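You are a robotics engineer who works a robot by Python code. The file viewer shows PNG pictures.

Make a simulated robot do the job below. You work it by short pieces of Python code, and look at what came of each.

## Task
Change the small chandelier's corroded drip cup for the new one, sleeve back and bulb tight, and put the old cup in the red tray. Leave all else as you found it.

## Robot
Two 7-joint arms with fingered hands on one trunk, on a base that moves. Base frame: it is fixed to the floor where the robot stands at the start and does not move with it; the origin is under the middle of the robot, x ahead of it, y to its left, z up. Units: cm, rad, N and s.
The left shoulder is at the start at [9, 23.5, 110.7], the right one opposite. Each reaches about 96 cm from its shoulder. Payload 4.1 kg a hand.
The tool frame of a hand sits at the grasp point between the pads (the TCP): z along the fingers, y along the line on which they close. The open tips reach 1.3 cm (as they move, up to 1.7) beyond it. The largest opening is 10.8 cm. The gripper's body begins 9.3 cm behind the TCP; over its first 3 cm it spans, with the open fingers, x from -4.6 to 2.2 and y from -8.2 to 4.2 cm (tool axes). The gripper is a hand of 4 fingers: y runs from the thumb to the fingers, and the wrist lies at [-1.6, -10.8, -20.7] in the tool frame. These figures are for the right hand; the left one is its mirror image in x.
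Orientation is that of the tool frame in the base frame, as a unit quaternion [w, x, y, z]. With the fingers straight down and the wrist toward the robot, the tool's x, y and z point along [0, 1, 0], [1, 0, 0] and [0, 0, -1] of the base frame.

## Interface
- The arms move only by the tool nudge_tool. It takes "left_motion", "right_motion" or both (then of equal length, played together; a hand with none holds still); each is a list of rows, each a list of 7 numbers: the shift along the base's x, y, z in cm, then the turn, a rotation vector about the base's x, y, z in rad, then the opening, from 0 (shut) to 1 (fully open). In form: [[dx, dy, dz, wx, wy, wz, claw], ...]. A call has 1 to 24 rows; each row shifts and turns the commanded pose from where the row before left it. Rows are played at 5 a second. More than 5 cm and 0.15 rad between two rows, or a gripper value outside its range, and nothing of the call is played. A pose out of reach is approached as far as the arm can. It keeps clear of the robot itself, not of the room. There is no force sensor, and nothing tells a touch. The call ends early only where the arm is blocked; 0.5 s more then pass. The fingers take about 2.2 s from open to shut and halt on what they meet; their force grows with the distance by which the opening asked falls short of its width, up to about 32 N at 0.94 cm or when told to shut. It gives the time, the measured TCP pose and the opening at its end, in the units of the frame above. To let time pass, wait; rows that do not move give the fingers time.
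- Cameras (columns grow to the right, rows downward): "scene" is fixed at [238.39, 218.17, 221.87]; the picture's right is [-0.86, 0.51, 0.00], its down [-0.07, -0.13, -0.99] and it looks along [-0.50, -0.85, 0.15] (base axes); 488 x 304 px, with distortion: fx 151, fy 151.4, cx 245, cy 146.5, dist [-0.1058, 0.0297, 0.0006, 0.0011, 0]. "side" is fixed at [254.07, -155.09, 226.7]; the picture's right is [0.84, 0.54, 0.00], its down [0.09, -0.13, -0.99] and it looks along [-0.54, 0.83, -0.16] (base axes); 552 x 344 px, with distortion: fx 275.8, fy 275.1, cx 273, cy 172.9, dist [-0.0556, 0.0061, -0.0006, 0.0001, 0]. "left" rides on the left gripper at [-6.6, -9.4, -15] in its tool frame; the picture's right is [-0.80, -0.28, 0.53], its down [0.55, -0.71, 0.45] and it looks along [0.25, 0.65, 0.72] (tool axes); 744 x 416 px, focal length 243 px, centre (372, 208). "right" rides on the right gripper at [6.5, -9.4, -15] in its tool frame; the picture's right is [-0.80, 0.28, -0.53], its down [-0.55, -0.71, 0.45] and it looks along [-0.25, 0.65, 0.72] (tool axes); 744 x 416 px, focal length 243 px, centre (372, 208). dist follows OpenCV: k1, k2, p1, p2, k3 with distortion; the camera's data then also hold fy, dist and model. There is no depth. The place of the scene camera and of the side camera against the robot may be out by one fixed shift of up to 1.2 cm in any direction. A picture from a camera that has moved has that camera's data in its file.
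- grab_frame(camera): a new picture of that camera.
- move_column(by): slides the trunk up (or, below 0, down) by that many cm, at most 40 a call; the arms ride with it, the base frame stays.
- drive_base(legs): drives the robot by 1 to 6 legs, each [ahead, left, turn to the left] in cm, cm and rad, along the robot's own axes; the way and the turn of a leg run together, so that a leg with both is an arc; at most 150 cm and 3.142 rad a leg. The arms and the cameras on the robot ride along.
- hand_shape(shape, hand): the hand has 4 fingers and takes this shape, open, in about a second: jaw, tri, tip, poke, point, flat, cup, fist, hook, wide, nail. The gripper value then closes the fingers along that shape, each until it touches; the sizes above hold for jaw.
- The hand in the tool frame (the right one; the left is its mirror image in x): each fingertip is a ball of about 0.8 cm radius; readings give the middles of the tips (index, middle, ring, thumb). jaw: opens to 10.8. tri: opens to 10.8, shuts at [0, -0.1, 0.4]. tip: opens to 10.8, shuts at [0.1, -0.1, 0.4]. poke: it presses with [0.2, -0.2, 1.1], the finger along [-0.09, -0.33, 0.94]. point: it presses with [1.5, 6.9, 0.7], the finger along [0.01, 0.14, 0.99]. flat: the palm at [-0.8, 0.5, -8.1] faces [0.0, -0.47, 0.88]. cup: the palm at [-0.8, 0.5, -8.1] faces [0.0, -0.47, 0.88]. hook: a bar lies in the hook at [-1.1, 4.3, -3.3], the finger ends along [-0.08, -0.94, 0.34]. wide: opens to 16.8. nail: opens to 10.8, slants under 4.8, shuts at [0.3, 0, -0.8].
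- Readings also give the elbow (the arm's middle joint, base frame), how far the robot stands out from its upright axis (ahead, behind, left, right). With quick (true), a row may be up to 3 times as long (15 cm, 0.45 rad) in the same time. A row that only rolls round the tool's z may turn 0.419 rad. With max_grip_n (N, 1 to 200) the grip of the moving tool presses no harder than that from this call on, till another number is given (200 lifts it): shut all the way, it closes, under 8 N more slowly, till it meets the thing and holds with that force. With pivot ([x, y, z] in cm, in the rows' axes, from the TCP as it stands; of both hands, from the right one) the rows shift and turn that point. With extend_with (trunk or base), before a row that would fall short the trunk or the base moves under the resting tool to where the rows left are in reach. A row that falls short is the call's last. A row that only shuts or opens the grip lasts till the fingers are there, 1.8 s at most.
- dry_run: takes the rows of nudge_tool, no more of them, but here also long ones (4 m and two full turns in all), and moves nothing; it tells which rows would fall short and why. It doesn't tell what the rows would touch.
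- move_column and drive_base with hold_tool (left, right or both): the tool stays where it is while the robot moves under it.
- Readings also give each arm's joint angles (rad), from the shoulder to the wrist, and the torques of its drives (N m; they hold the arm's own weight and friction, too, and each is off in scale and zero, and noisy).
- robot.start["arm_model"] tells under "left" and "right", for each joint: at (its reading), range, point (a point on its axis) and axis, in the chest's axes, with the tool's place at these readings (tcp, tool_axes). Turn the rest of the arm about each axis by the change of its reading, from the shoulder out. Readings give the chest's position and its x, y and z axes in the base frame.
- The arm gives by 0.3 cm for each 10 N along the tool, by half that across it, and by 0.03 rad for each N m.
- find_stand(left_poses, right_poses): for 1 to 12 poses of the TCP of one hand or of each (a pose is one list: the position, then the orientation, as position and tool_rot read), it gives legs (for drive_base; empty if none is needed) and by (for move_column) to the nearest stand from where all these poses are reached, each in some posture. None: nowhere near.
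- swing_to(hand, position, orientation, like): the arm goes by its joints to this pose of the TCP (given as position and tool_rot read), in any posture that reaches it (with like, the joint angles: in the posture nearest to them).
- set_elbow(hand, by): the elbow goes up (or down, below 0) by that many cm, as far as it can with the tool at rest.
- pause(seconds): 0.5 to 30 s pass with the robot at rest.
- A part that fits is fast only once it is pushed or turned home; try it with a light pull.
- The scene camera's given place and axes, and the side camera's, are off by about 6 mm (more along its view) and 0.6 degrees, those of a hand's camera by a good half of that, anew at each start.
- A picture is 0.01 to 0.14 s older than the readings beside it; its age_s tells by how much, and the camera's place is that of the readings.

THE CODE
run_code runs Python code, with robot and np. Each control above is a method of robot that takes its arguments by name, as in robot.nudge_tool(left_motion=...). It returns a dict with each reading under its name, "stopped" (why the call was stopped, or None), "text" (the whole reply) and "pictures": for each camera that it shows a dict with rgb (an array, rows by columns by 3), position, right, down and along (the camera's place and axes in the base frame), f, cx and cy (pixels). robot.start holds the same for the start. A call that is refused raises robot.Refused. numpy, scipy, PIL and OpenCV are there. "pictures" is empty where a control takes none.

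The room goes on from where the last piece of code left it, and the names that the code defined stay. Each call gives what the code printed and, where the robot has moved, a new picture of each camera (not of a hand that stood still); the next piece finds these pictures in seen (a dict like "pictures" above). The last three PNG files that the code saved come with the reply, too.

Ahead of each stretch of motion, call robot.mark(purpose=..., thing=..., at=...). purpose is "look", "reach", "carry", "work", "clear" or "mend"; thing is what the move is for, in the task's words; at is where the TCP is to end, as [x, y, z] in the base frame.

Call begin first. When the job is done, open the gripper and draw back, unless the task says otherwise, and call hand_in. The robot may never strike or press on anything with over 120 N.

Request:
begin()

```text
The code runs in /workdir/runs/start0.
clock: 0.0
left_position: [61.78, 16.67, 99.12]
left_tool_rot: [0.0, 0.707, 0.707, 0.0]
left_gripper_width: 10.77
left_shape: jaw
left_fingertips: [[-0.92, 6.1, 0.39], [1.05, 6.11, 0.45], [2.82, 6.21, 0.03], [0.68, -6.15, 0.16]]
left_joint angles: [1.203, 1.014, -0.883, 2.229, 1.009, -1.669, 1.34]
left_joint torques: [19.21, 8.45, 7.52, 0.5, -1.38, 0.24, 0.27]
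left_elbow: [38.45, 48.69, 108.81]
right_position: [51.92, -32.16, 103.1]
right_tool_rot: [-0.001, 0.707, 0.707, -0.001]
right_gripper_width: 10.78
right_shape: jaw
right_fingertips: [[0.91, 6.09, 0.42], [-1.0, 6.12, 0.41], [-2.76, 6.21, 0.0], [-0.69, -6.04, 0.17]]
right_joint angles: [0.836, 1.419, -0.255, 2.073, -1.796, 1.592, -2.374]
right_joint torques: [13.09, 13.35, 8.45, -0.83, 0.22, -0.63, 0.07]
right_elbow: [23.63, -59.42, 111.24]
trunk travel left (down, up): [-60.0, 34.0]
robot x, y, heading: [0.03, 0.13, -0.003]
stands out: [69.9, 28.9, 55.8, 67.0]
chest position: [0.42, -0.14, 109.25]
chest axes: [[1.0, 0.0, -0.0038], [0.0, 1.0, 0.0007], [0.0038, -0.0007, 1.0]]
at 0 s; pictures: scene, right, left, side
```

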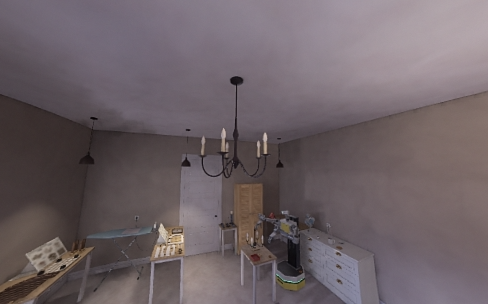

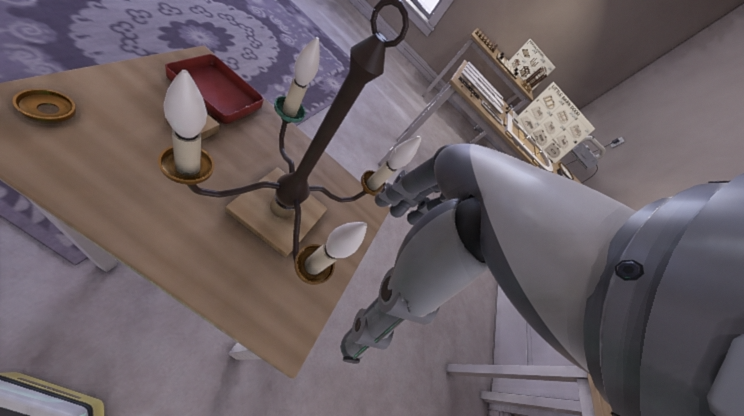

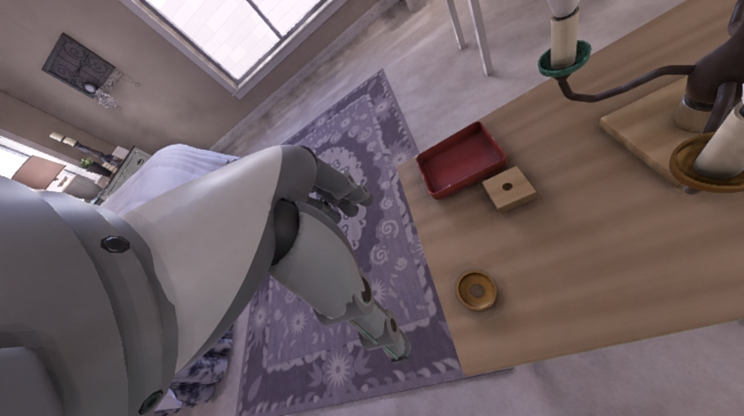

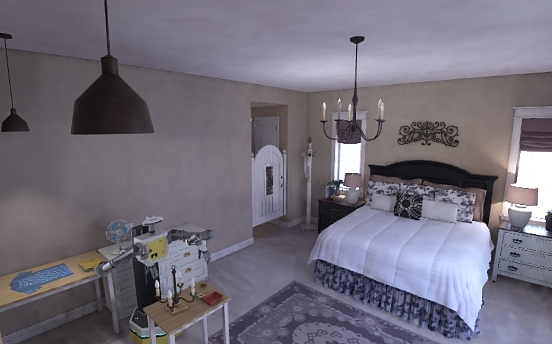

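```python
from PIL import Image
import cv2, json
S=robot.start
print(S.keys())
for k,p in S['pictures'].items():
    print(k,{a:(np.round(b,4).tolist() if a not in('rgb','model') and not isinstance(b,str) else None) for a,b in p.items()})
print(S['arm_model'])
def crop(p,box,s,name):
    im=Image.fromarray(p['rgb'] if isinstance(p,dict) else p).crop(box)
    im=im.resize((int(im.width*s),int(im.height*s)),Image.BICUBIC); im.save(name)
crop(S['pictures']['right'],(0,0,450,400),2.8,'a.png')
crop(S['pictures']['left'],(380,0,744,380),3,'b.png')
crop(S['pictures']['side'],(110,210,260,344),7,'c.png')
```

```text
dict_keys(['stopped', 'text', 'clock', 'left_position', 'left_tool_rot', 'left_gripper_width', 'left_shape', 'left_fingertips', 'left_joint angles', 'left_joint torques', 'left_elbow', 'right_position', 'right_tool_rot', 'right_gripper_width', 'right_shape', 'right_fingertips', 'right_joint angles', 'right_joint torques', 'right_elbow', 'trunk travel left (down, up)', 'robot x, y, heading', 'stands out', 'chest position', 'chest axes', 'pictures', 'arm_model'])
scene {'position': [238.39, 218.17, 221.87], 'right': [-0.8627, 0.5058, 0.0], 'down': [-0.0739, -0.126, -0.9893], 'along': [-0.5004, -0.8534, 0.1461], 'f': 151.0, 'cx': 245.0, 'cy': 146.5, 'fy': 151.4, 'dist': [-0.1058, 0.0297, 0.0006, 0.0011, 0.0], 'model': None, 'age_s': 0.027, 'rgb': None}
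right {'position': [42.56, -25.64, 118.28], 'right': [0.284, -0.7983, 0.5312], 'down': [-0.7057, -0.549, -0.4477], 'along': [0.649, -0.2477, -0.7193], 'f': 242.7, 'cx': 372.0, 'cy': 208.0, 'age_s': 0.029, 'rgb': None}
left {'position': [52.23, 9.99, 114.13], 'right': [-0.2846, -0.7973, -0.5322], 'down': [-0.705, 0.5503, -0.4473], 'along': [0.6496, 0.2479, -0.7187], 'f': 242.7, 'cx': 372.0, 'cy': 208.0, 'age_s': 0.028, 'rgb': None}
side {'position': [254.07, -155.09, 226.7], 'right': [0.8386, 0.5448, 0.0], 'down': [0.0876, -0.1348, -0.987], 'along': [-0.5377, 0.8277, -0.1607], 'f': 275.8, 'cx': 273.0, 'cy': 172.9, 'fy': 275.1, 'dist': [-0.0556, 0.0061, -0.0006, 0.0001, 0.0], 'model': None, 'age_s': 0.025, 'rgb': None}
{'left': {'at': [1.20306, 1.01334, -0.88314, 2.22861, 1.00828, -1.66784, 1.34059], 'range': [[-1.15192, 2.96706], [-0.40143, 2.56563], [-2.56563, 2.56563], [0.03491, 2.51327], [-2.86234, 2.86234], [-2.00713, 2.00713], [-3.00197, 3.00197]], 'point': [[6.59, 16.64, 0.04], [8.61, 23.59, 1.38], [16.72, 31.69, 0.64], [37.85, 48.46, -0.38], [42.24, 38.67, 2.17], [50.01, 18.41, 10.85], [53.35, 18.41, 6.48]], 'axis': [[0.0011, -0.9555, -0.2949], [0.3562, -0.2751, 0.893], [-0.7059, -0.7054, 0.0642], [0.1134, -0.2021, -0.9728], [-0.1216, 0.9689, -0.2154], [-0.7736, -0.2285, -0.591], [-0.6071, 0.0005, 0.7946]], 'slides': [False, False, False, False, False, False, False], 'tcp': [60.97, 16.78, -9.77], 'tool_axes': [[0.0, 1.0, -0.0006], [1.0, 0.0, 0.0067], [0.0067, -0.0006, -1.0]]}, 'right': {'at': [0.83619, 1.41948, -0.25569, 2.07397, -1.79594, 1.59209, -2.3733], 'range': [[-1.15192, 2.96706], [-0.40143, 2.56563], [-2.56563, 2.56563], [0.03491, 2.51327], [-2.86234, 2.86234], [-2.00713, 2.00713], [-3.00197, 3.00197]], 'point': [[6.59, -16.49, 0.07], [8.2, -23.64, 0.76],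 [11.92, -34.5, 0.63], [23.17, -59.0, 1.93], [31.2, -53.86, 7.46], [40.13, -33.57, 14.87], [43.47, -33.57, 10.5]], 'axis': [[-0.0011, -0.9551, 0.2962], [-0.6676, -0.2198, -0.7113], [0.3237, -0.9461, -0.0115], [-0.4798, -0.1746, 0.8598], [0.5584, 0.6952, 0.4527], [-0.5525, 0.7187, -0.4221], [0.6068, -0.0003, -0.7948]], 'slides': [False, False, False, False, False, False, False], 'tcp': [51.08, -31.96, -5.76], 'tool_axes': [[-0.0003, 1.0, -0.0006], [1.0, 0.0003, 0.0063], [0.0063, -0.0006, -1.0]]}}
at 0 s; pictures: a.png, b.png, c.png
```

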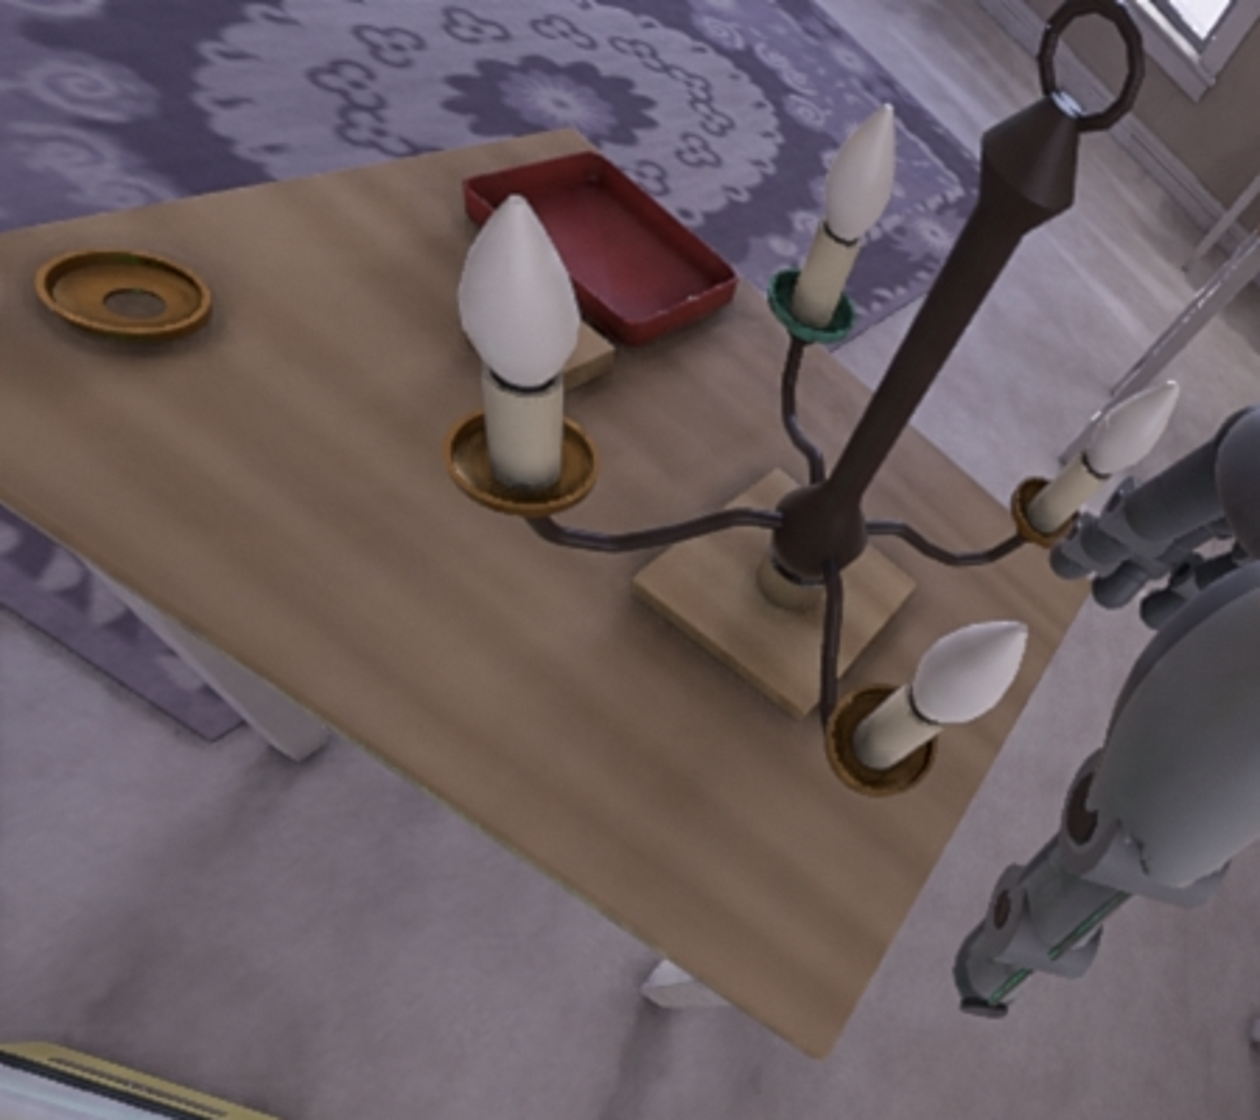

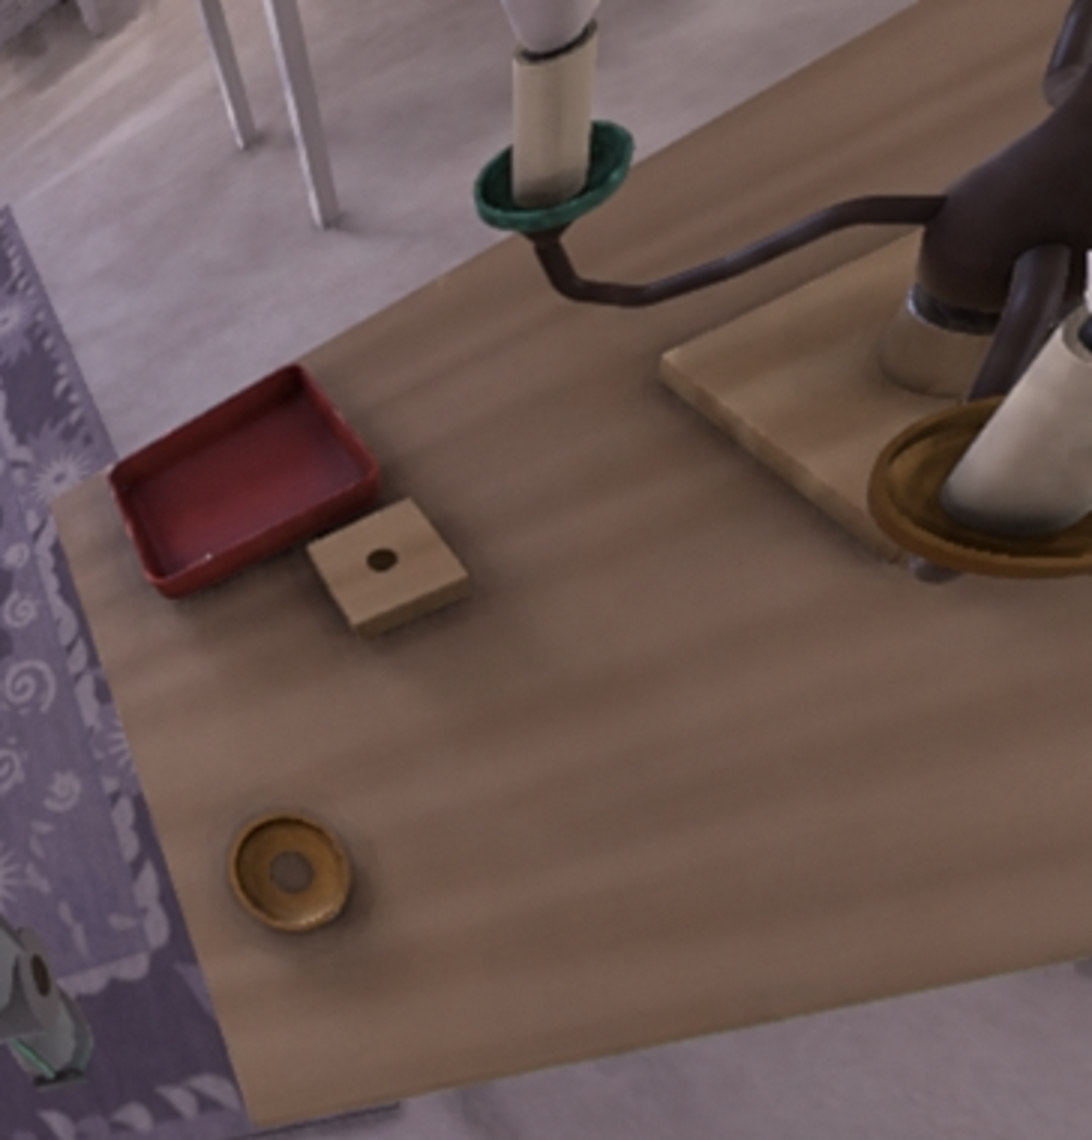

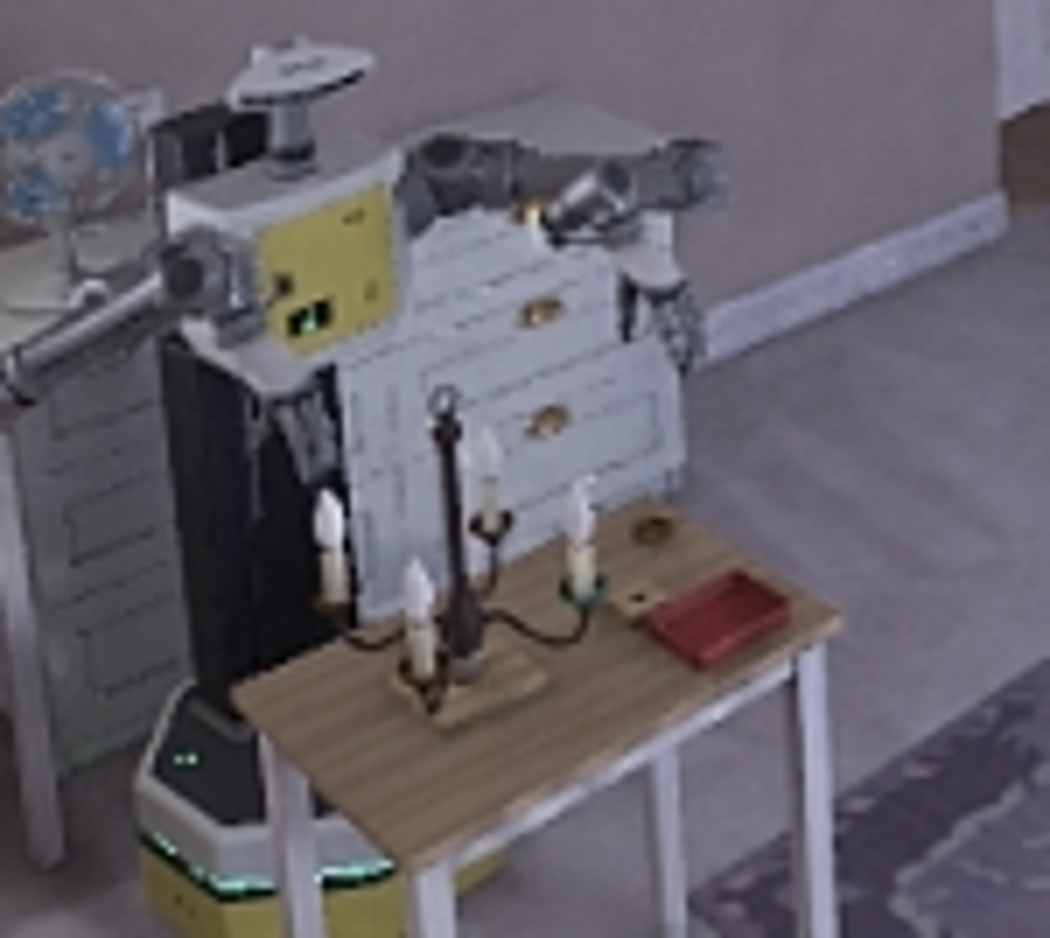

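```python
from scipy.spatial.transform import Rotation as Rot
np.set_printoptions(precision=2,suppress=True,linewidth=160)
def ray(p,u,v):
    x=(u-p['cx'])/p['f']; y=(v-p['cy'])/p.get('fy',p['f'])
    if p.get('dist') is not None:
        K=np.array([[p['f'],0,p['cx']],[0,p.get('fy',p['f']),p['cy']],[0,0,1.]])
        x,y=cv2.undistortPoints(np.array([[[u,v]]],float),K,np.array(p['dist'],float))[0,0]
    d=np.array(p['along'])+x*np.array(p['right'])+y*np.array(p['down'])
    return np.array(p['position'],float),d/np.linalg.norm(d)
def tri(*obs):
    A=np.zeros((3,3));b=np.zeros(3);rs=[ray(*o) for o in obs]
    for o,d in rs:
        M=np.eye(3)-np.outer(d,d);A+=M;b+=M@o
    X=np.linalg.solve(A,b)
    return X,np.array([np.linalg.norm(np.cross(X-o,d)) for o,d in rs])
def onz(p,u,v,z):
    o,d=ray(p,u,v);return o+d*(z-o[2])/d[2]
def proj(p,X):
    X=np.atleast_2d(X)-np.array(p['position'])
    c=np.stack([X@np.array(p['right']),X@np.array(p['down']),X@np.array(p['along'])],1)
    if p.get('dist') is not None:
        K=np.array([[p['f'],0,p['cx']],[0,p.get('fy',p['f']),p['cy']],[0,0,1.]])
        return cv2.projectPoints(c,np.zeros(3),np.zeros(3),K,np.array(p['dist'],float))[0][:,0]
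    return np.stack([p['cx']+p['f']*c[:,0]/c[:,2],p['cy']+p['f']*c[:,1]/c[:,2]],1)
R0=S['pictures']['right'];L0=S['pictures']['left'];D0=S['pictures']['side']
r=lambda u,v:(R0,u/2.8-.5,v/2.8-.5)
l=lambda u,v:(L0,380+u/3-.5,v/3-.5)
s=lambda u,v:(D0,110+u/7-.5,210+v/7-.5)
print('newcup hole',tri(r(134,303),l(291,872)))
print('newcup rim',tri(r(124,292),l(291,872)))
print('green rim c',tri(r(811,304),l(554,174)))
print('sleeve top',tri(r(846,232),l(556,42)))
print('table corner far left',tri(r(574,128),l(50,500)),tri(r(574,128),l(50,500),s(840,612)))
print('base corner',tri(r(778,468),l(665,352)))
print('tray c1',tri(r(594,154),l(110,468)))
print('tray c2',tri(r(736,277),l(298,365)))
print('tray c3',tri(r(632,325),l(380,470)))
print('tray c4',tri(r(464,182),l(165,590)))
print('block c',tri(r(614,349),l(411,498)))
print('green tip',tri(r(888,104),s(586,478)))
print('near left tip',tri(r(517,197),s(487,425)))
print('near right tip',tri(r(1026,628),s(328,490)))
print('far right tip',tri(r(1174,382),s(417,560)))
print('ring',tri(r(1091,62),s(444,400)))
print('near left cup',tri(r(522,458),s(491,520)))
print('near right cup',tri(r(881,738),s(333,600)))
```

```text
newcup hole (array([63.42, 13.48, 71.78]), array([0.08, 0.08]))
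newcup rim (array([63.2 , 13.39, 72.76]), array([0.12, 0.12]))
green rim c (array([ 81.  , -14.16,  85.46]), array([0.1, 0.1]))
sleeve top (array([ 81.5 , -14.39,  91.22]), array([0.22, 0.22]))
table corner far left (array([98.  , 14.53, 71.29]), array([0.03, 0.03])) (array([96.2 , 14.09, 73.19]), array([0.93, 0.28, 0.79]))
base corner (array([ 77.09, -17.39,  73.64]), array([0.03, 0.03]))
tray c1 (array([93.05,  9.12, 74.76]), array([0.2, 0.2]))
tray c2 (array([90.79, -4.9 , 74.76]), array([0.01, 0.01]))
tray c3 (array([79.92, -3.37, 74.66]), array([0.03, 0.03]))
tray c4 (array([81.68, 10.67, 74.62]), array([0.42, 0.42]))
block c (array([77.71, -3.63, 73.85]), array([0.07, 0.07]))
green tip (array([ 80.66, -13.54, 100.63]), array([1.1, 1.1]))
near left tip (array([ 59.72, -11.19, 100.63]), array([0.55, 0.55]))
near right tip (array([ 56.3 , -31.69, 100.73]), array([0.02, 0.02]))
far right tip (array([ 76.92, -34.48, 100.14]), array([0.14, 0.14]))
ring (array([ 67.56, -22.84, 111.66]), array([0.51, 0.51]))
near left cup (array([ 59.42, -11.41,  87.37]), array([0.41, 0.41]))
near right cup (array([ 56.56, -32.11,  86.33]), array([0.38, 0.38]))
at 0 s; pictures: none, as the robot has not moved
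```

```python
zt=71.5
print('table near left',onz(*l(255,1127),zt),'far left',onz(*l(50,500),zt),'near right',onz(*r(822,1050),zt),'far right',onz(*s(410,868),zt), onz(*s(232,688),zt))
print('block',[onz(*l(*q),73.85) for q in [(306,545),(411,498),(470,573),(354,629),(381,559)]])
print('hole edges',[onz(*l(*q),73.85) for q in [(366,561),(397,557),(381,548),(382,571)]])
print('new cup',[onz(*l(*q),72.8) for q in [(230,872),(353,872),(288,813),(293,932)]])
print('new cup hole',[onz(*l(*q),71.7) for q in [(270,872),(313,872),(290,852),(292,893)]])
print('leg foot',onz(*r(305,760),0),onz(*r(650,995),0))
crop(R0,(130,50,250,200),7,'a.png')
crop(R0,(255,25,345,140),9,'b.png')
crop(L0,(520,0,744,200),5,'c.png')
```

```text
table near left [54.16 21.19 71.5 ] far left [97.82 14.51 71.5 ] near right [ 45.39 -39.87  71.5 ] far right [ 86.6  -45.23  71.5 ] [ 41.65 -38.3   71.5 ]
block [array([78.77,  2.34, 73.85]), array([77.63, -3.61, 73.85]), array([71.78, -2.75, 73.85]), array([72.41,  3.45, 73.85]), array([75.26, -0.12, 73.85])]
hole edges [array([75.66,  0.53, 73.85]), array([74.84, -0.79, 73.85]), array([75.87, -0.54, 73.85]), array([74.58,  0.29, 73.85])]
new cup [array([64.46, 16.17, 72.8 ]), array([61.77, 10.82, 72.8 ]), array([65.74, 11.92, 72.8 ]), array([60.57, 14.86, 72.8 ])]
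new cup hole [array([63.84, 14.45, 71.7 ]), array([62.87, 12.53, 71.7 ]), array([64.27, 12.99, 71.7 ]), array([62.43, 14.02, 71.7 ])]
leg foot [55.76 14.3   0.  ] [ 47.82 -36.42   0.  ]
at 0 s; pictures: a.png, b.png, c.png
```

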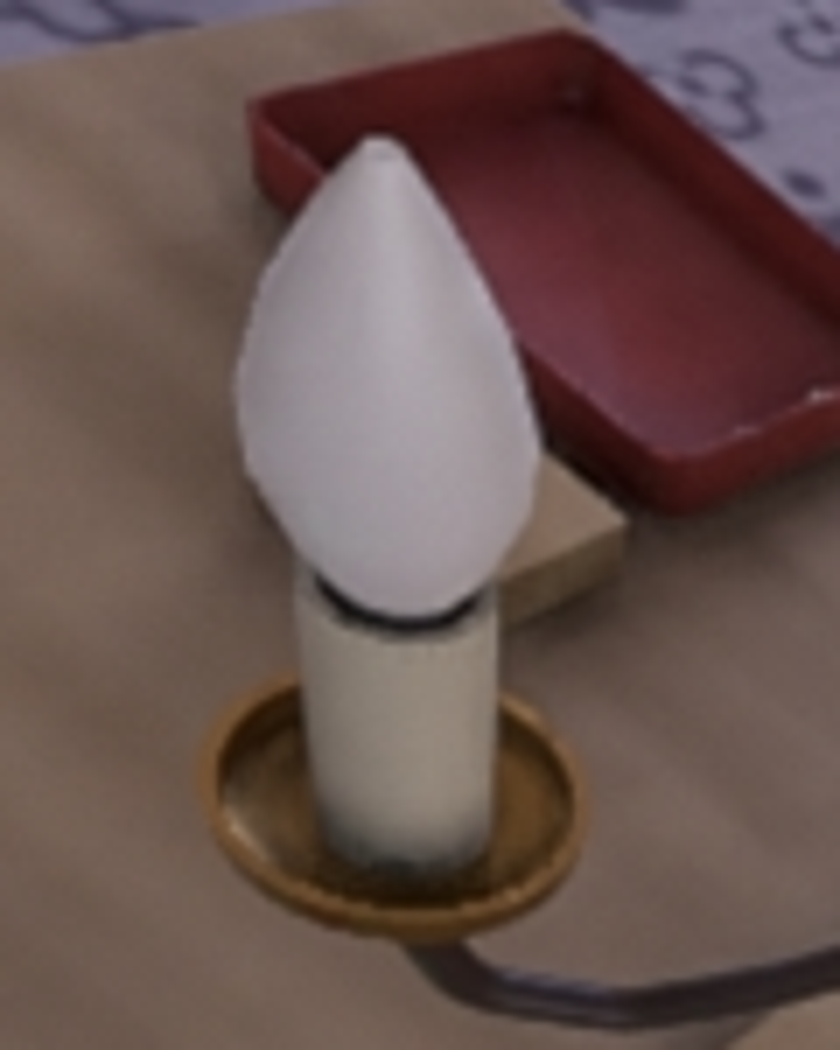

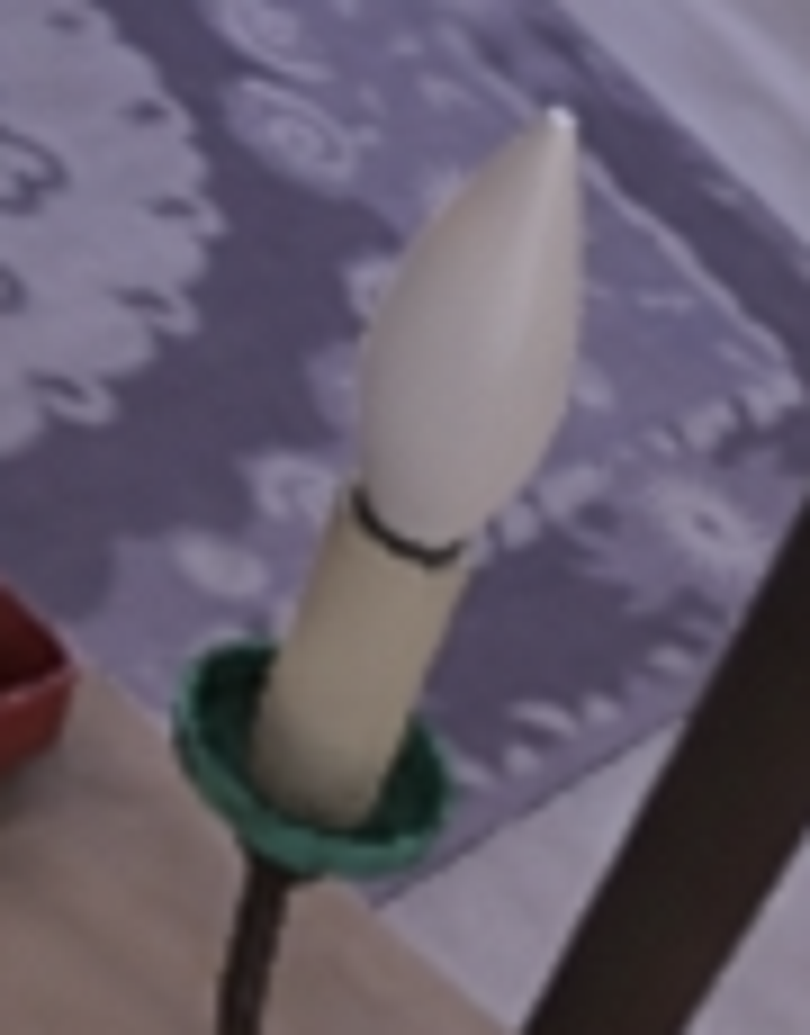

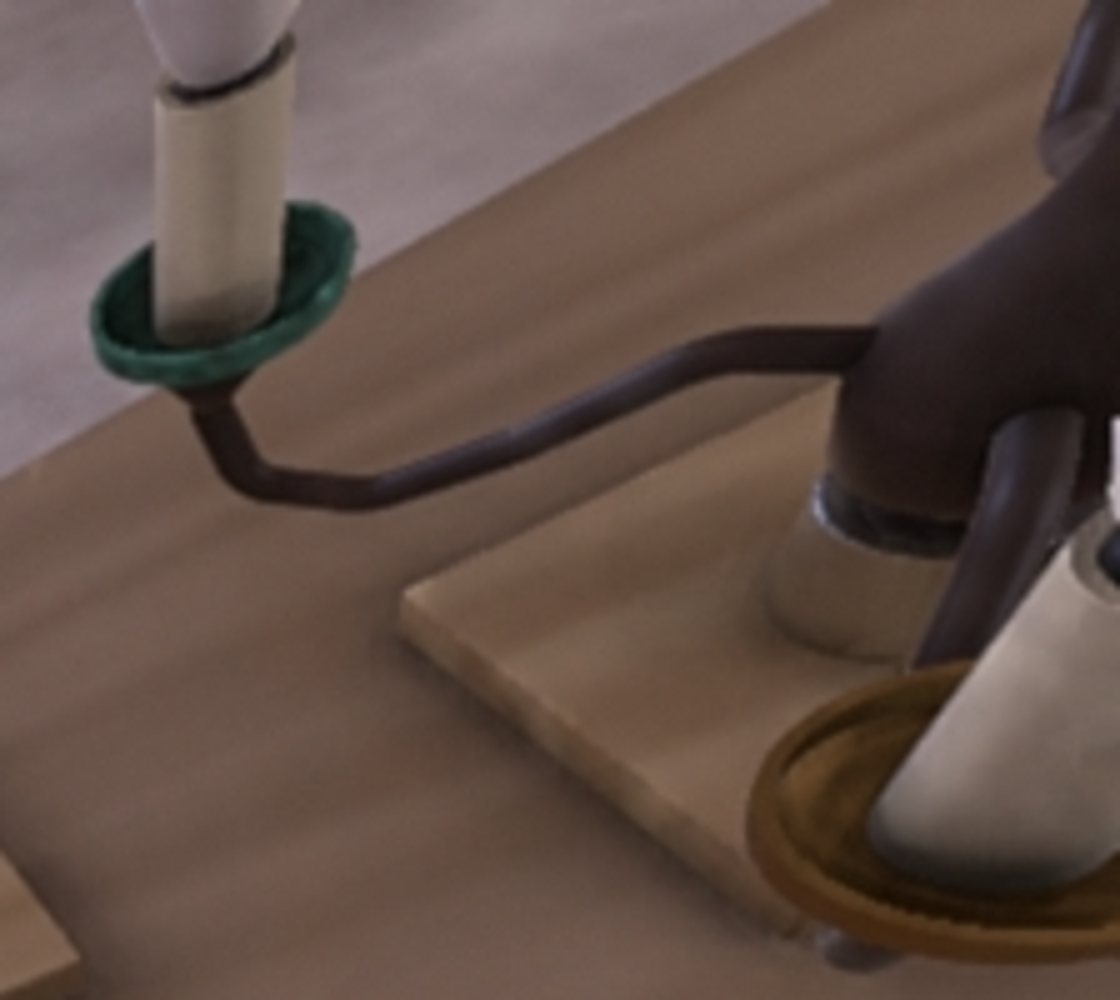

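```python
from scipy.optimize import least_squares
def fit_circle(obs,x0,fixr=None,fixz=None):
    # obs: list of (pic,u,v) on a level circle; returns x,y,z,r
    def unpack(q):
        q=list(q)
        if fixz is not None:q.insert(2,fixz)
        if fixr is not None:q.append(fixr)
        return q
    def res(q):
        x,y,z,rr=unpack(q);t=np.linspace(0,2*np.pi,1440)
        P=np.stack([x+rr*np.cos(t),y+rr*np.sin(t),z+0*t],1)
        out=[]
        for p,u,v in obs:
            U=proj(p,P);d=np.linalg.norm(U-[u,v],axis=1);i=d.argmin();j=(i+1)%1439
            tt=U[j]-U[i-1 if i>0 else -2];n=np.array([-tt[1],tt[0]]);n/=np.linalg.norm(n)
            out.append(n@(np.array([u,v])-U[i]))
        return out
    o=least_squares(res,x0,diff_step=1e-5)
    return np.array(unpack(o.x)),np.sqrt(np.mean(o.fun**2))
def linedist(o,c):  # signed horizontal distance of a ray from a vertical axis, and height there
    p,d=ray(*o);h=d[:2]/np.linalg.norm(d[:2]);w=np.array(c[:2])-p[:2]
    t=(w@h)/np.linalg.norm(d[:2])
    return h[0]*w[1]-h[1]*w[0],p[2]+t*d[2]
rb=lambda u,v:(R0,255+u/9-.5,25+v/9-.5)
lc=lambda u,v:(L0,520+u/5-.5,v/5-.5)
ra=lambda u,v:(R0,130+u/7-.5,50+v/7-.5)
edges=[rb(335,500),rb(258,720),rb(465,565),rb(385,790),lc(155,110),lc(155,310),lc(294,70),lc(279,290)]
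o=least_squares(lambda q:[abs(linedist(e,q)[0])-q[2] for e in edges],[81,-14,1.3]);print('sleeve',o.x,o.fun)
G=o.x[:2]
sil=[rb(*q) for q in [(548,108),(500,150),(450,200),(410,260),(375,320),(360,380),(358,440),(362,485),(578,125),(583,200),(583,280),(578,350),(563,410),(530,480),(480,530)]]
for z in np.arange(91,101.6,.5):
    print(z,round(min(np.linalg.norm(onz(*e,z)[:2]-G) for e in sil),2),end='; ')
print()
print('rim',fit_circle([lc(*q) for q in [(92,318),(110,275),(145,248),(300,201),(340,213),(357,240)]]+[rb(*q) for q in [(175,700),(200,655),(260,643),(430,735),(450,785)]],[81,-14,85.5,3]))
print('sleeve top',fit_circle([lc(*q) for q in [(156,100),(180,109),(230,99),(270,74),(294,45)]]+[rb(*q) for q in [(340,495),(365,540),(420,570),(460,565)]],[81,-14,91.],fixr=1.3))
AM=S['arm_model']
def fk(side,q):
    m=AM[side];R=np.eye(3);t=np.zeros(3);pts=[];axs=[]
    for i in range(7):
        a=np.array(m['axis'][i]);p=np.array(m['point'][i])
        pts.append(R@p+t);axs.append(R@a)
        Ri=Rot.from_rotvec(a/np.linalg.norm(a)*(q[i]-m['at'][i])).as_matrix()
        t=R@(p-Ri@p)+t;R=R@Ri
    return R@np.array(m['tcp'])+t,R@np.array(m['tool_axes']).T,np.array(pts),np.array(axs)
print(fk('left',AM['left']['at'])[:2])
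```

```text
sleeve [ 81.31 -14.25   1.33] [-0.01 -0.03 -0.14  0.11  0.01  0.03 -0.    0.04]
91.0 1.32; 91.5 0.99; 92.0 1.16; 92.5 1.31; 93.0 1.61; 93.5 1.59; 94.0 1.8; 94.5 1.7; 95.0 1.7; 95.5 1.69; 96.0 1.47; 96.5 1.65; 97.0 1.29; 97.5 1.24; 98.0 1.15; 98.5 0.7; 99.0 1.0; 99.5 0.21; 100.0 1.13; 100.5 2.19; 101.0 3.26; 101.5 4.34; 
rim (array([ 81.22, -14.21,  85.56,   2.86]), np.float64(0.1720018805923064))
sleeve top (array([ 81.27, -14.16,  91.3 ,   1.3 ]), np.float64(0.41105866202874686))
(array([60.97, 16.78, -9.77]), array([[ 0.  ,  1.  ,  0.01],
       [ 1.  ,  0.  , -0.  ],
       [-0.  ,  0.01, -1.  ]]))
at 0 s; pictures: none, as the robot has not moved
```

```python
def Rz(a): return Rot.from_rotvec([0,0,a]).as_matrix()
RD=np.array([[0,1,0],[1,0,0],[0,0,-1.]]).T
def Rdown(psi): return Rz(np.radians(psi))@RD
def quat(R): q=Rot.from_matrix(R).as_quat();return [q[3],q[0],q[1],q[2]]
def Rq(q): return Rot.from_quat([q[1],q[2],q[3],q[0]]).as_matrix()
def ik(side,P,R,q0,n=60,mid=0.0):
    rg=np.array(AM[side]['range']);q=np.array(q0,float)
    for it in range(n):
        p,Rc,pts,axs=fk(side,q)
        e=np.r_[(P-p)/30,Rot.from_matrix(R@Rc.T).as_rotvec()]
        J=np.vstack([np.cross(axs,p-pts).T/30,axs.T])
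        Ji=J.T@np.linalg.inv(J@J.T+1e-4*np.eye(6))
        u=(q-rg.mean(1))/((rg[:,1]-rg[:,0])/2)
        dq=Ji@e+(np.eye(7)-Ji@J)@(-0.3*u**5)
        dq*=min(1,.3/np.abs(dq).max())
        q=np.clip(q+dq,rg[:,0]+.03,rg[:,1]-.03)
        if np.linalg.norm(e)<1e-3 and it>2:break
    return q,np.linalg.norm(e)
def tochest(P,R,stand):
    x,y,h,dz=stand;B=Rz(np.radians(h))
    return B.T@(np.array(P)-[x,y,109.25+dz])-[0.4,0,0],B.T@R
def rng(side,P,stand,psi0):
    out=[]
    q0,e=ik(side,*tochest(P,Rdown(psi0),stand),AM[side]['at'],200)
    if e>5e-3:return None
    for sg in(-1,1):
        q=q0;ps=psi0
        while abs(ps-psi0)<200:
            q2,e=ik(side,*tochest(P,Rdown(ps+5*sg),stand),q,25)
            if e>5e-3:break
            q=q2;ps+=5*sg
        out.append(ps)
    return out
PB=[81.3,-14.2,94.3]
for st in [(15,-15,-9,0),(15,-15,-9,15),(15,0,-9,15),(78,52,-99,0),(78,52,-99,15),(72,54,-90,15),(72,54,-90,25),(60,56,-80,15)]:
    print(st,'L',rng('left',PB,st,-80),'R',rng('right',[81.3,-14.2,85.5],st,-80))
print('base front',onz(R0,0,373,30),onz(R0,100,405,30),onz(R0,0,373,15),onz(R0,100,405,15))
print('bed',[onz(D0,u,v,0) for u,v in[(314,282),(470,338),(296,281),(208,343),(255,246)]])
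crop(S['pictures']['scene'],(200,180,400,304),6,'a.png')
crop(D0,(0,150,552,344),2.5,'b.png')
```

```text
(15, -15, -9, 0) L [-185, 110] R [-100, 40]
(15, -15, -9, 15) L [-240, 90] R [-85, 40]
(15, 0, -9, 15) L [-155, 105] R [-120, 35]
(78, 52, -99, 0) L [-280, 20] R [-180, -45]
(78, 52, -99, 15) L [-280, -5] R [-165, -50]
(72, 54, -90, 15) L [-265, 25] R [-160, -45]
(72, 54, -90, 25) L [-235, 20] R [-140, -50]
(60, 56, -80, 15) L [-205, 35] R [-130, -40]
base front [29.78  3.31 30.  ] [ 29.82 -15.05  30.  ] [27.61  8.23 15.  ] [ 27.66 -13.25  15.  ]
bed [array([100.61, 193.5 ,   0.  ]), array([296.59, 177.96,   0.  ]), array([ 76.61, 181.5 ,   0.  ]), array([56.79, 20.74,  0.  ]), array([-50.17, 248.93,   0.  ])]
at 0 s; pictures: a.png, b.png
```

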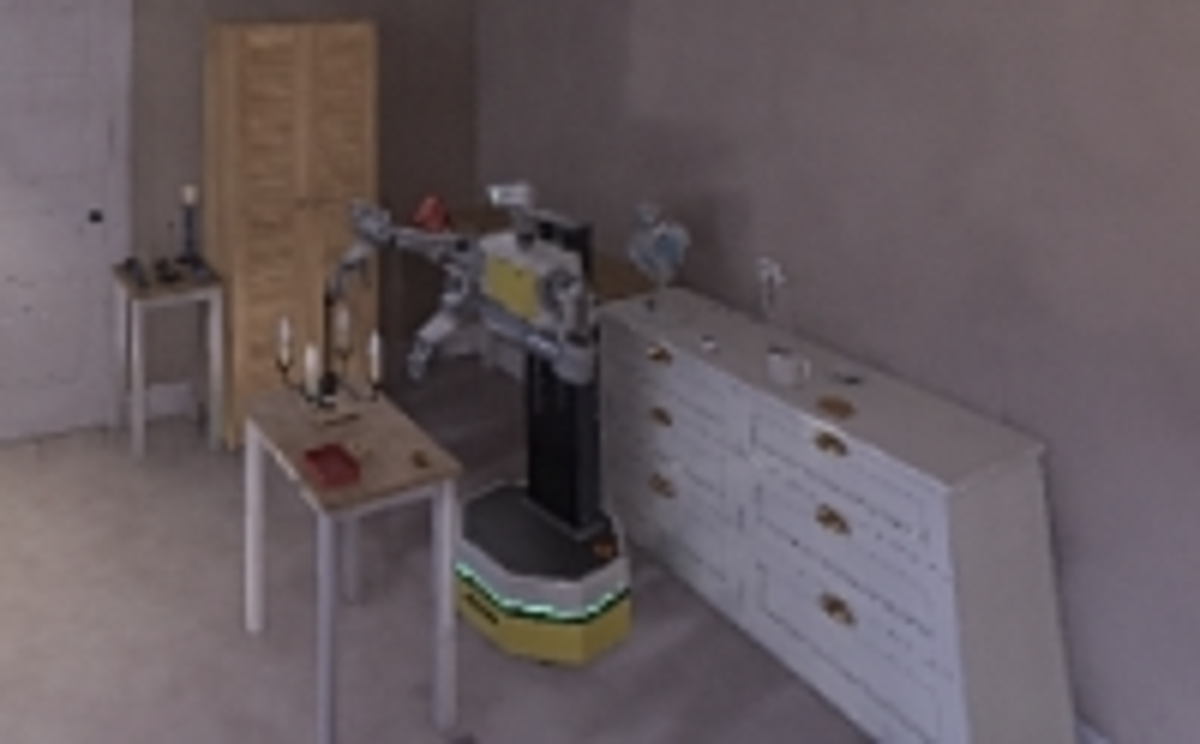

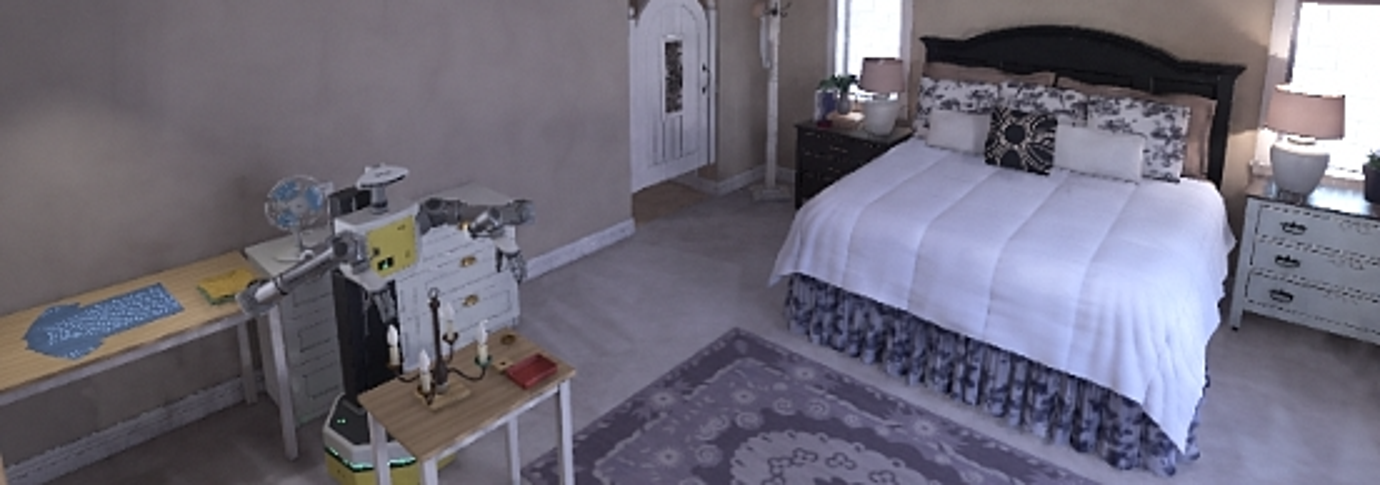

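```python
def margin(side,q):
    rg=np.array(AM[side]['range']);return np.minimum(q-rg[:,0],rg[:,1]-q)
def toworld(P,stand):
    x,y,h,dz=stand;return Rz(np.radians(h))@(np.array(P)+[.4,0,0])+[x,y,109.25+dz]
for st in [(76,53,-95,8),(76,53,-95,12),(74,53,-90,10),(79,53,-99,10)]:
    print(st)
    q=np.array(AM['left']['at'])
    for ps in [-95,-45,-95,-135,-180,-210,-240]:
        q,e=ik('left',*tochest(PB,Rdown(ps),st),q,200)
        pts=fk('left',q)[2]
        print('  L',ps,round(e,3),q,round(margin('left',q).min(),2),toworld(pts[3],st))
    q=np.array(AM['right']['at'])
    for P,ps in [([81.3,-14.2,100],-100),([81.3,-14.2,85.3],-100),([86,3,73],-100),([63.2,13.4,72.7],-100),([68,3,77],-100)]:
        q,e=ik('right',*tochest(P,Rdown(ps),st),q,200)
        pts=fk('right',q)[2]
        print('  R',P,round(e,3),q,round(margin('right',q).min(),2),toworld(pts[3],st))
def leg(a,b):
    th=np.radians(b[2]-a[2]);d=Rz(-np.radians(a[2]))[:2,:2]@(np.array(b[:2])-a[:2])
    V=np.array([[np.sin(th),-(1-np.cos(th))],[1-np.cos(th),np.sin(th)]])/th if abs(th)>1e-6 else np.eye(2)
    return [*np.linalg.solve(V,d),th]
def along(a,lg,t):
    th=lg[2]*t+1e-9;V=np.array([[np.sin(th),-(1-np.cos(th))],[1-np.cos(th),np.sin(th)]])/th
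    return [*(np.array(a[:2])+Rz(np.radians(a[2]))[:2,:2]@V@(np.array(lg[:2])*t)),a[2]+np.degrees(th)]
W=[[0,0,0],[21,50,-47],[76,53.5,-95]]
for a,b in zip(W,W[1:]):
    lg=leg(a,b);print(np.array(lg))
    for t in np.linspace(0,1,6):
        c=along(a,lg,t);B=Rz(np.radians(c[2]))[:2,:2]
        print('   ',np.array(c),'leg in robot',B.T@(np.array([58,18.3])-c[:2]),'Lhand',c[:2]+B@[61.8,16.7],'Rhand',c[:2]+B@[52,-32])
```

```text
(76, 53, -95, 8)
  L -95 0.0 [ 1.14  0.82 -1.15  2.01  0.73 -1.48  1.39] 0.51 [115.63   8.37 110.79]
  L -45 0.001 [ 1.52  0.69 -1.54  1.86  1.1  -1.76  2.35] 0.25 [107.14   4.44 121.04]
  L -95 0.0 [ 1.47  0.92 -1.59  2.03  0.83 -1.21  1.63] 0.49 [115.55   7.49 121.78]
  L -135 0.0 [ 1.48  1.03 -1.61  1.96  1.1  -0.7   0.81] 0.55 [118.67   9.39 123.4 ]
  L -180 0.0 [ 1.42  0.94 -1.36  1.64  2.   -0.9  -0.65] 0.86 [116.28   7.82 121.08]
  L -210 0.0 [ 1.36  0.77 -1.15  1.35  2.11 -1.37 -1.21] 0.64 [111.32   5.65 117.37]
  L -240 0.0 [ 1.41  0.59 -1.14  1.09  2.11 -1.74 -1.7 ] 0.26 [104.54   3.95 117.13]
  R [81.3, -14.2, 100] 0.001 [ 1.71  0.38 -1.38  1.29 -2.02  1.39 -1.73] 0.62 [ 50.69   7.98 125.62]
  R [81.3, -14.2, 85.3] 0.0 [ 1.59  0.27 -1.58  1.23 -2.13  1.19 -1.59] 0.68 [ 52.91   7.49 119.01]
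  R [86, 3, 73] 0.0 [ 1.53  0.05 -1.8   1.5  -2.29  1.32 -1.03] 0.45 [ 60.06   8.76 113.62]
  R [63.2, 13.4, 72.7] 0.0 [ 1.5   0.44 -2.08  2.2  -2.6   1.45 -0.64] 0.26 [ 44.94   8.28 116.18]
  R [68, 3, 77] 0.0 [ 1.63  0.46 -1.97  1.95 -2.38  1.22 -0.9 ] 0.48 [ 45.99   8.04 121.82]
(76, 53, -95, 12)
  L -95 0.0 [ 1.07  0.79 -1.18  1.97  0.65 -1.44  1.4 ] 0.54 [115.49   9.02 112.12]
  L -45 0.001 [ 1.38  0.66 -1.47  1.83  0.98 -1.8   2.32] 0.21 [107.27   4.57 119.79]
  L -95 0.0 [ 1.36  0.89 -1.55  1.99  0.74 -1.22  1.63] 0.52 [115.55   7.41 121.73]
  L -135 0.0 [ 1.4   0.99 -1.61  1.93  1.   -0.68  0.83] 0.58 [118.54   9.06 124.32]
  L -180 0.0 [ 1.38  0.91 -1.4   1.62  1.98 -0.84 -0.68] 0.88 [115.85   7.54 123.42]
  L -210 0.0 [ 1.32  0.74 -1.19  1.33  2.09 -1.32 -1.26] 0.68 [110.98   5.67 119.47]
  L -240 0.0 [ 1.37  0.56 -1.16  1.06  2.08 -1.7  -1.74] 0.3 [104.1    4.05 119.06]
  R [81.3, -14.2, 100] 0.001 [ 1.66  0.36 -1.4   1.29 -2.08  1.36 -1.7 ] 0.65 [ 50.86   7.68 127.24]
  R [81.3, -14.2, 85.3] 0.001 [ 1.53  0.24 -1.61  1.18 -2.18  1.15 -1.57] 0.64 [ 53.6    7.63 120.37]
  R [86, 3, 73] 0.0 [ 1.45  0.01 -1.83  1.42 -2.35  1.29 -1.04] 0.41 [ 60.52   9.49 114.42]
  R [63.2, 13.4, 72.7] 0.0 [ 1.43  0.4  -2.12  2.11 -2.67  1.43 -0.63] 0.2 [ 45.43   8.6  116.84]
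  R [68, 3, 77] 0.0 [ 1.56  0.42 -2.    1.88 -2.45  1.21 -0.88] 0.42 [ 46.7    7.87 122.46]
(74, 53, -90, 10)
  L -95 0.0 [ 1.14  0.74 -1.18  1.93  0.7  -1.42  1.34] 0.58 [114.65  10.84 111.32]
  L -45 0.001 [ 1.45  0.6  -1.48  1.79  1.   -1.77  2.27] 0.24 [106.63   6.59 119.5 ]
  L -95 0.0 [ 1.42  0.83 -1.55  1.95  0.79 -1.19  1.56] 0.56 [114.87   9.62 121.02]
  L -135 0.0 [ 1.46  0.92 -1.6   1.88  1.12 -0.68  0.72] 0.63 [117.5   11.18 123.5 ]
  L -180 0.0 [ 1.39  0.82 -1.32  1.54  1.99 -0.95 -0.72] 0.88 [114.61   9.49 120.78]
  L -210 0.0 [ 1.36  0.64 -1.14  1.23  2.08 -1.41 -1.29] 0.59 [108.97   7.36 117.74]
  L -240 0.0 [ 1.43  0.45 -1.14  0.93  2.06 -1.78 -1.8 ] 0.22 [101.43   5.77 118.07]
  R [81.3, -14.2, 100] 0.001 [ 1.68  0.44 -1.4   1.34 -2.05  1.4  -1.66] 0.6 [ 50.17   5.79 126.77]
  R [81.3, -14.2, 85.3] 0.0 [ 1.55  0.32 -1.61  1.26 -2.16  1.21 -1.52] 0.71 [ 52.7    5.5  120.04]
  R [86, 3, 73] 0.0 [ 1.48  0.07 -1.82  1.47 -2.31  1.34 -0.99] 0.47 [ 60.65   7.44 114.01]
  R [63.2, 13.4, 72.7] 0.0 [ 1.45  0.42 -2.11  2.18 -2.61  1.49 -0.56] 0.25 [ 46.92   5.98 115.98]
  R [68, 3, 77] 0.0 [ 1.59  0.47 -2.    1.95 -2.4   1.25 -0.81] 0.46 [ 47.28   5.59 122.27]
(79, 53, -99, 10)
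  L -95 0.0 [ 1.1   0.83 -1.16  2.02  0.68 -1.49  1.45] 0.5 [116.37   6.42 111.58]
  L -45 0.001 [ 1.47  0.7  -1.53  1.86  1.09 -1.78  2.41] 0.23 [107.58   2.5  121.44]
  L -95 0.0 [ 1.43  0.93 -1.6   2.04  0.78 -1.24  1.7 ] 0.48 [116.09   5.12 122.52]
  L -135 0.0 [ 1.44  1.05 -1.63  1.98  0.99 -0.71  0.92] 0.53 [119.69   7.03 124.17]
  L -180 0.0 [ 1.42  0.98 -1.44  1.69  1.98 -0.8  -0.6 ] 0.82 [117.42   5.79 123.53]
  L -210 0.0 [ 1.33  0.82 -1.2   1.41  2.12 -1.28 -1.18] 0.72 [113.03   3.96 119.09]
  L -240 0.0 [ 1.37  0.64 -1.15  1.15  2.12 -1.67 -1.66] 0.33 [106.48   2.43 118.21]
  R [81.3, -14.2, 100] 0.001 [ 1.69  0.35 -1.38  1.28 -2.05  1.34 -1.77] 0.66 [ 51.4    9.58 126.17]
  R [81.3, -14.2, 85.3] 0.0 [ 1.56  0.24 -1.59  1.19 -2.16  1.14 -1.63] 0.64 [ 53.83   9.22 119.47]
  R [86, 3, 73] 0.0 [ 1.49  0.04 -1.82  1.49 -2.35  1.29 -1.07] 0.44 [ 60.07  10.27 114.  ]
  R [63.2, 13.4, 72.7] 0.0 [ 1.46  0.47 -2.09  2.16 -2.68  1.39 -0.73] 0.18 [ 43.41  11.12 116.77]
  R [68, 3, 77] 0.0 [ 1.58  0.46 -1.96  1.91 -2.44  1.18 -0.97] 0.42 [ 45.46  10.28 121.81]
[-0.7  55.78 -0.82]
    [0. 0. 0.] leg in robot [58.  18.3] Lhand [61.8 16.7] Rhand [ 52. -32.]
    [ 0.77 11.12 -9.4 ] leg in robot [55.28 16.43] Lhand [64.47 17.5 ] Rhand [ 46.85 -28.95]
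    [  3.35  21.96 -18.8 ] leg in robot [52.91 14.15] Lhand [67.24 17.85] Rhand [ 42.27 -25.09]
    [  7.67  32.23 -28.2 ] leg in robot [50.94 11.51] Lhand [70.02 17.75] Rhand [ 38.37 -20.54]
    [ 13.6   41.66 -37.6 ] leg in robot [49.43  8.58] Lhand [72.76 17.19] Rhand [ 35.28 -15.42]
    [ 21.  50. -47.] leg in robot [48.42  5.44] Lhand [75.36 16.19] Rhand [33.06 -9.85]
[15.03 54.73 -0.84]
    [ 21.  50. -47.] leg in robot [48.42  5.44] Lhand [75.36 16.19] Rhand [33.06 -9.85]
    [ 31.45  54.4  -56.6 ] leg in robot [44.75  2.29] Lhand [79.41 12.  ] Rhand [33.36 -6.63]
    [ 42.49  57.   -66.2 ] leg in robot [41.67 -1.42] Lhand [82.7   7.19] Rhand [34.19 -3.49]
    [ 53.8   57.72 -75.8 ] leg in robot [39.24 -5.6 ] Lhand [85.15  1.9 ] Rhand [35.53 -0.54]
    [ 65.08  56.54 -85.4 ] leg in robot [ 37.55 -10.12] Lhand [86.68 -3.72] Rhand [37.35  2.14]
    [ 76.   53.5 -95. ] leg in robot [ 36.63 -14.86] Lhand [87.25 -9.52] Rhand [39.59  4.49]
at 0 s; pictures: none, as the robot has not moved
```

```python
C0=S['pictures']['scene']
print(onz(D0,519/2.5,150+332/2.5,0),onz(D0,300/2.5,150+428/2.5,0))
print([onz(C0,200+u/6,180+v/6,0) for u,v in[(640,556),(740,622),(880,740)]])
print('base rear',[onz(C0,200+u/6,180+v/6,0) for u,v in[(630,628),(585,664),(505,657)]])
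crop(D0,(90,215,230,344),8,'a.png')
```

```text
[-30.71 104.86   0.  ] [-54.96 -15.11   0.  ]
[array([-43.94,  -3.85,   0.  ]), array([-44.44,  33.71,   0.  ]), array([-38.13,  77.09,   0.  ])]
base rear [array([-12.68,  16.24,   0.  ]), array([10.8 , 18.23, -0.  ]), array([29.4 ,  3.42,  0.  ])]
at 0 s; pictures: a.png
```

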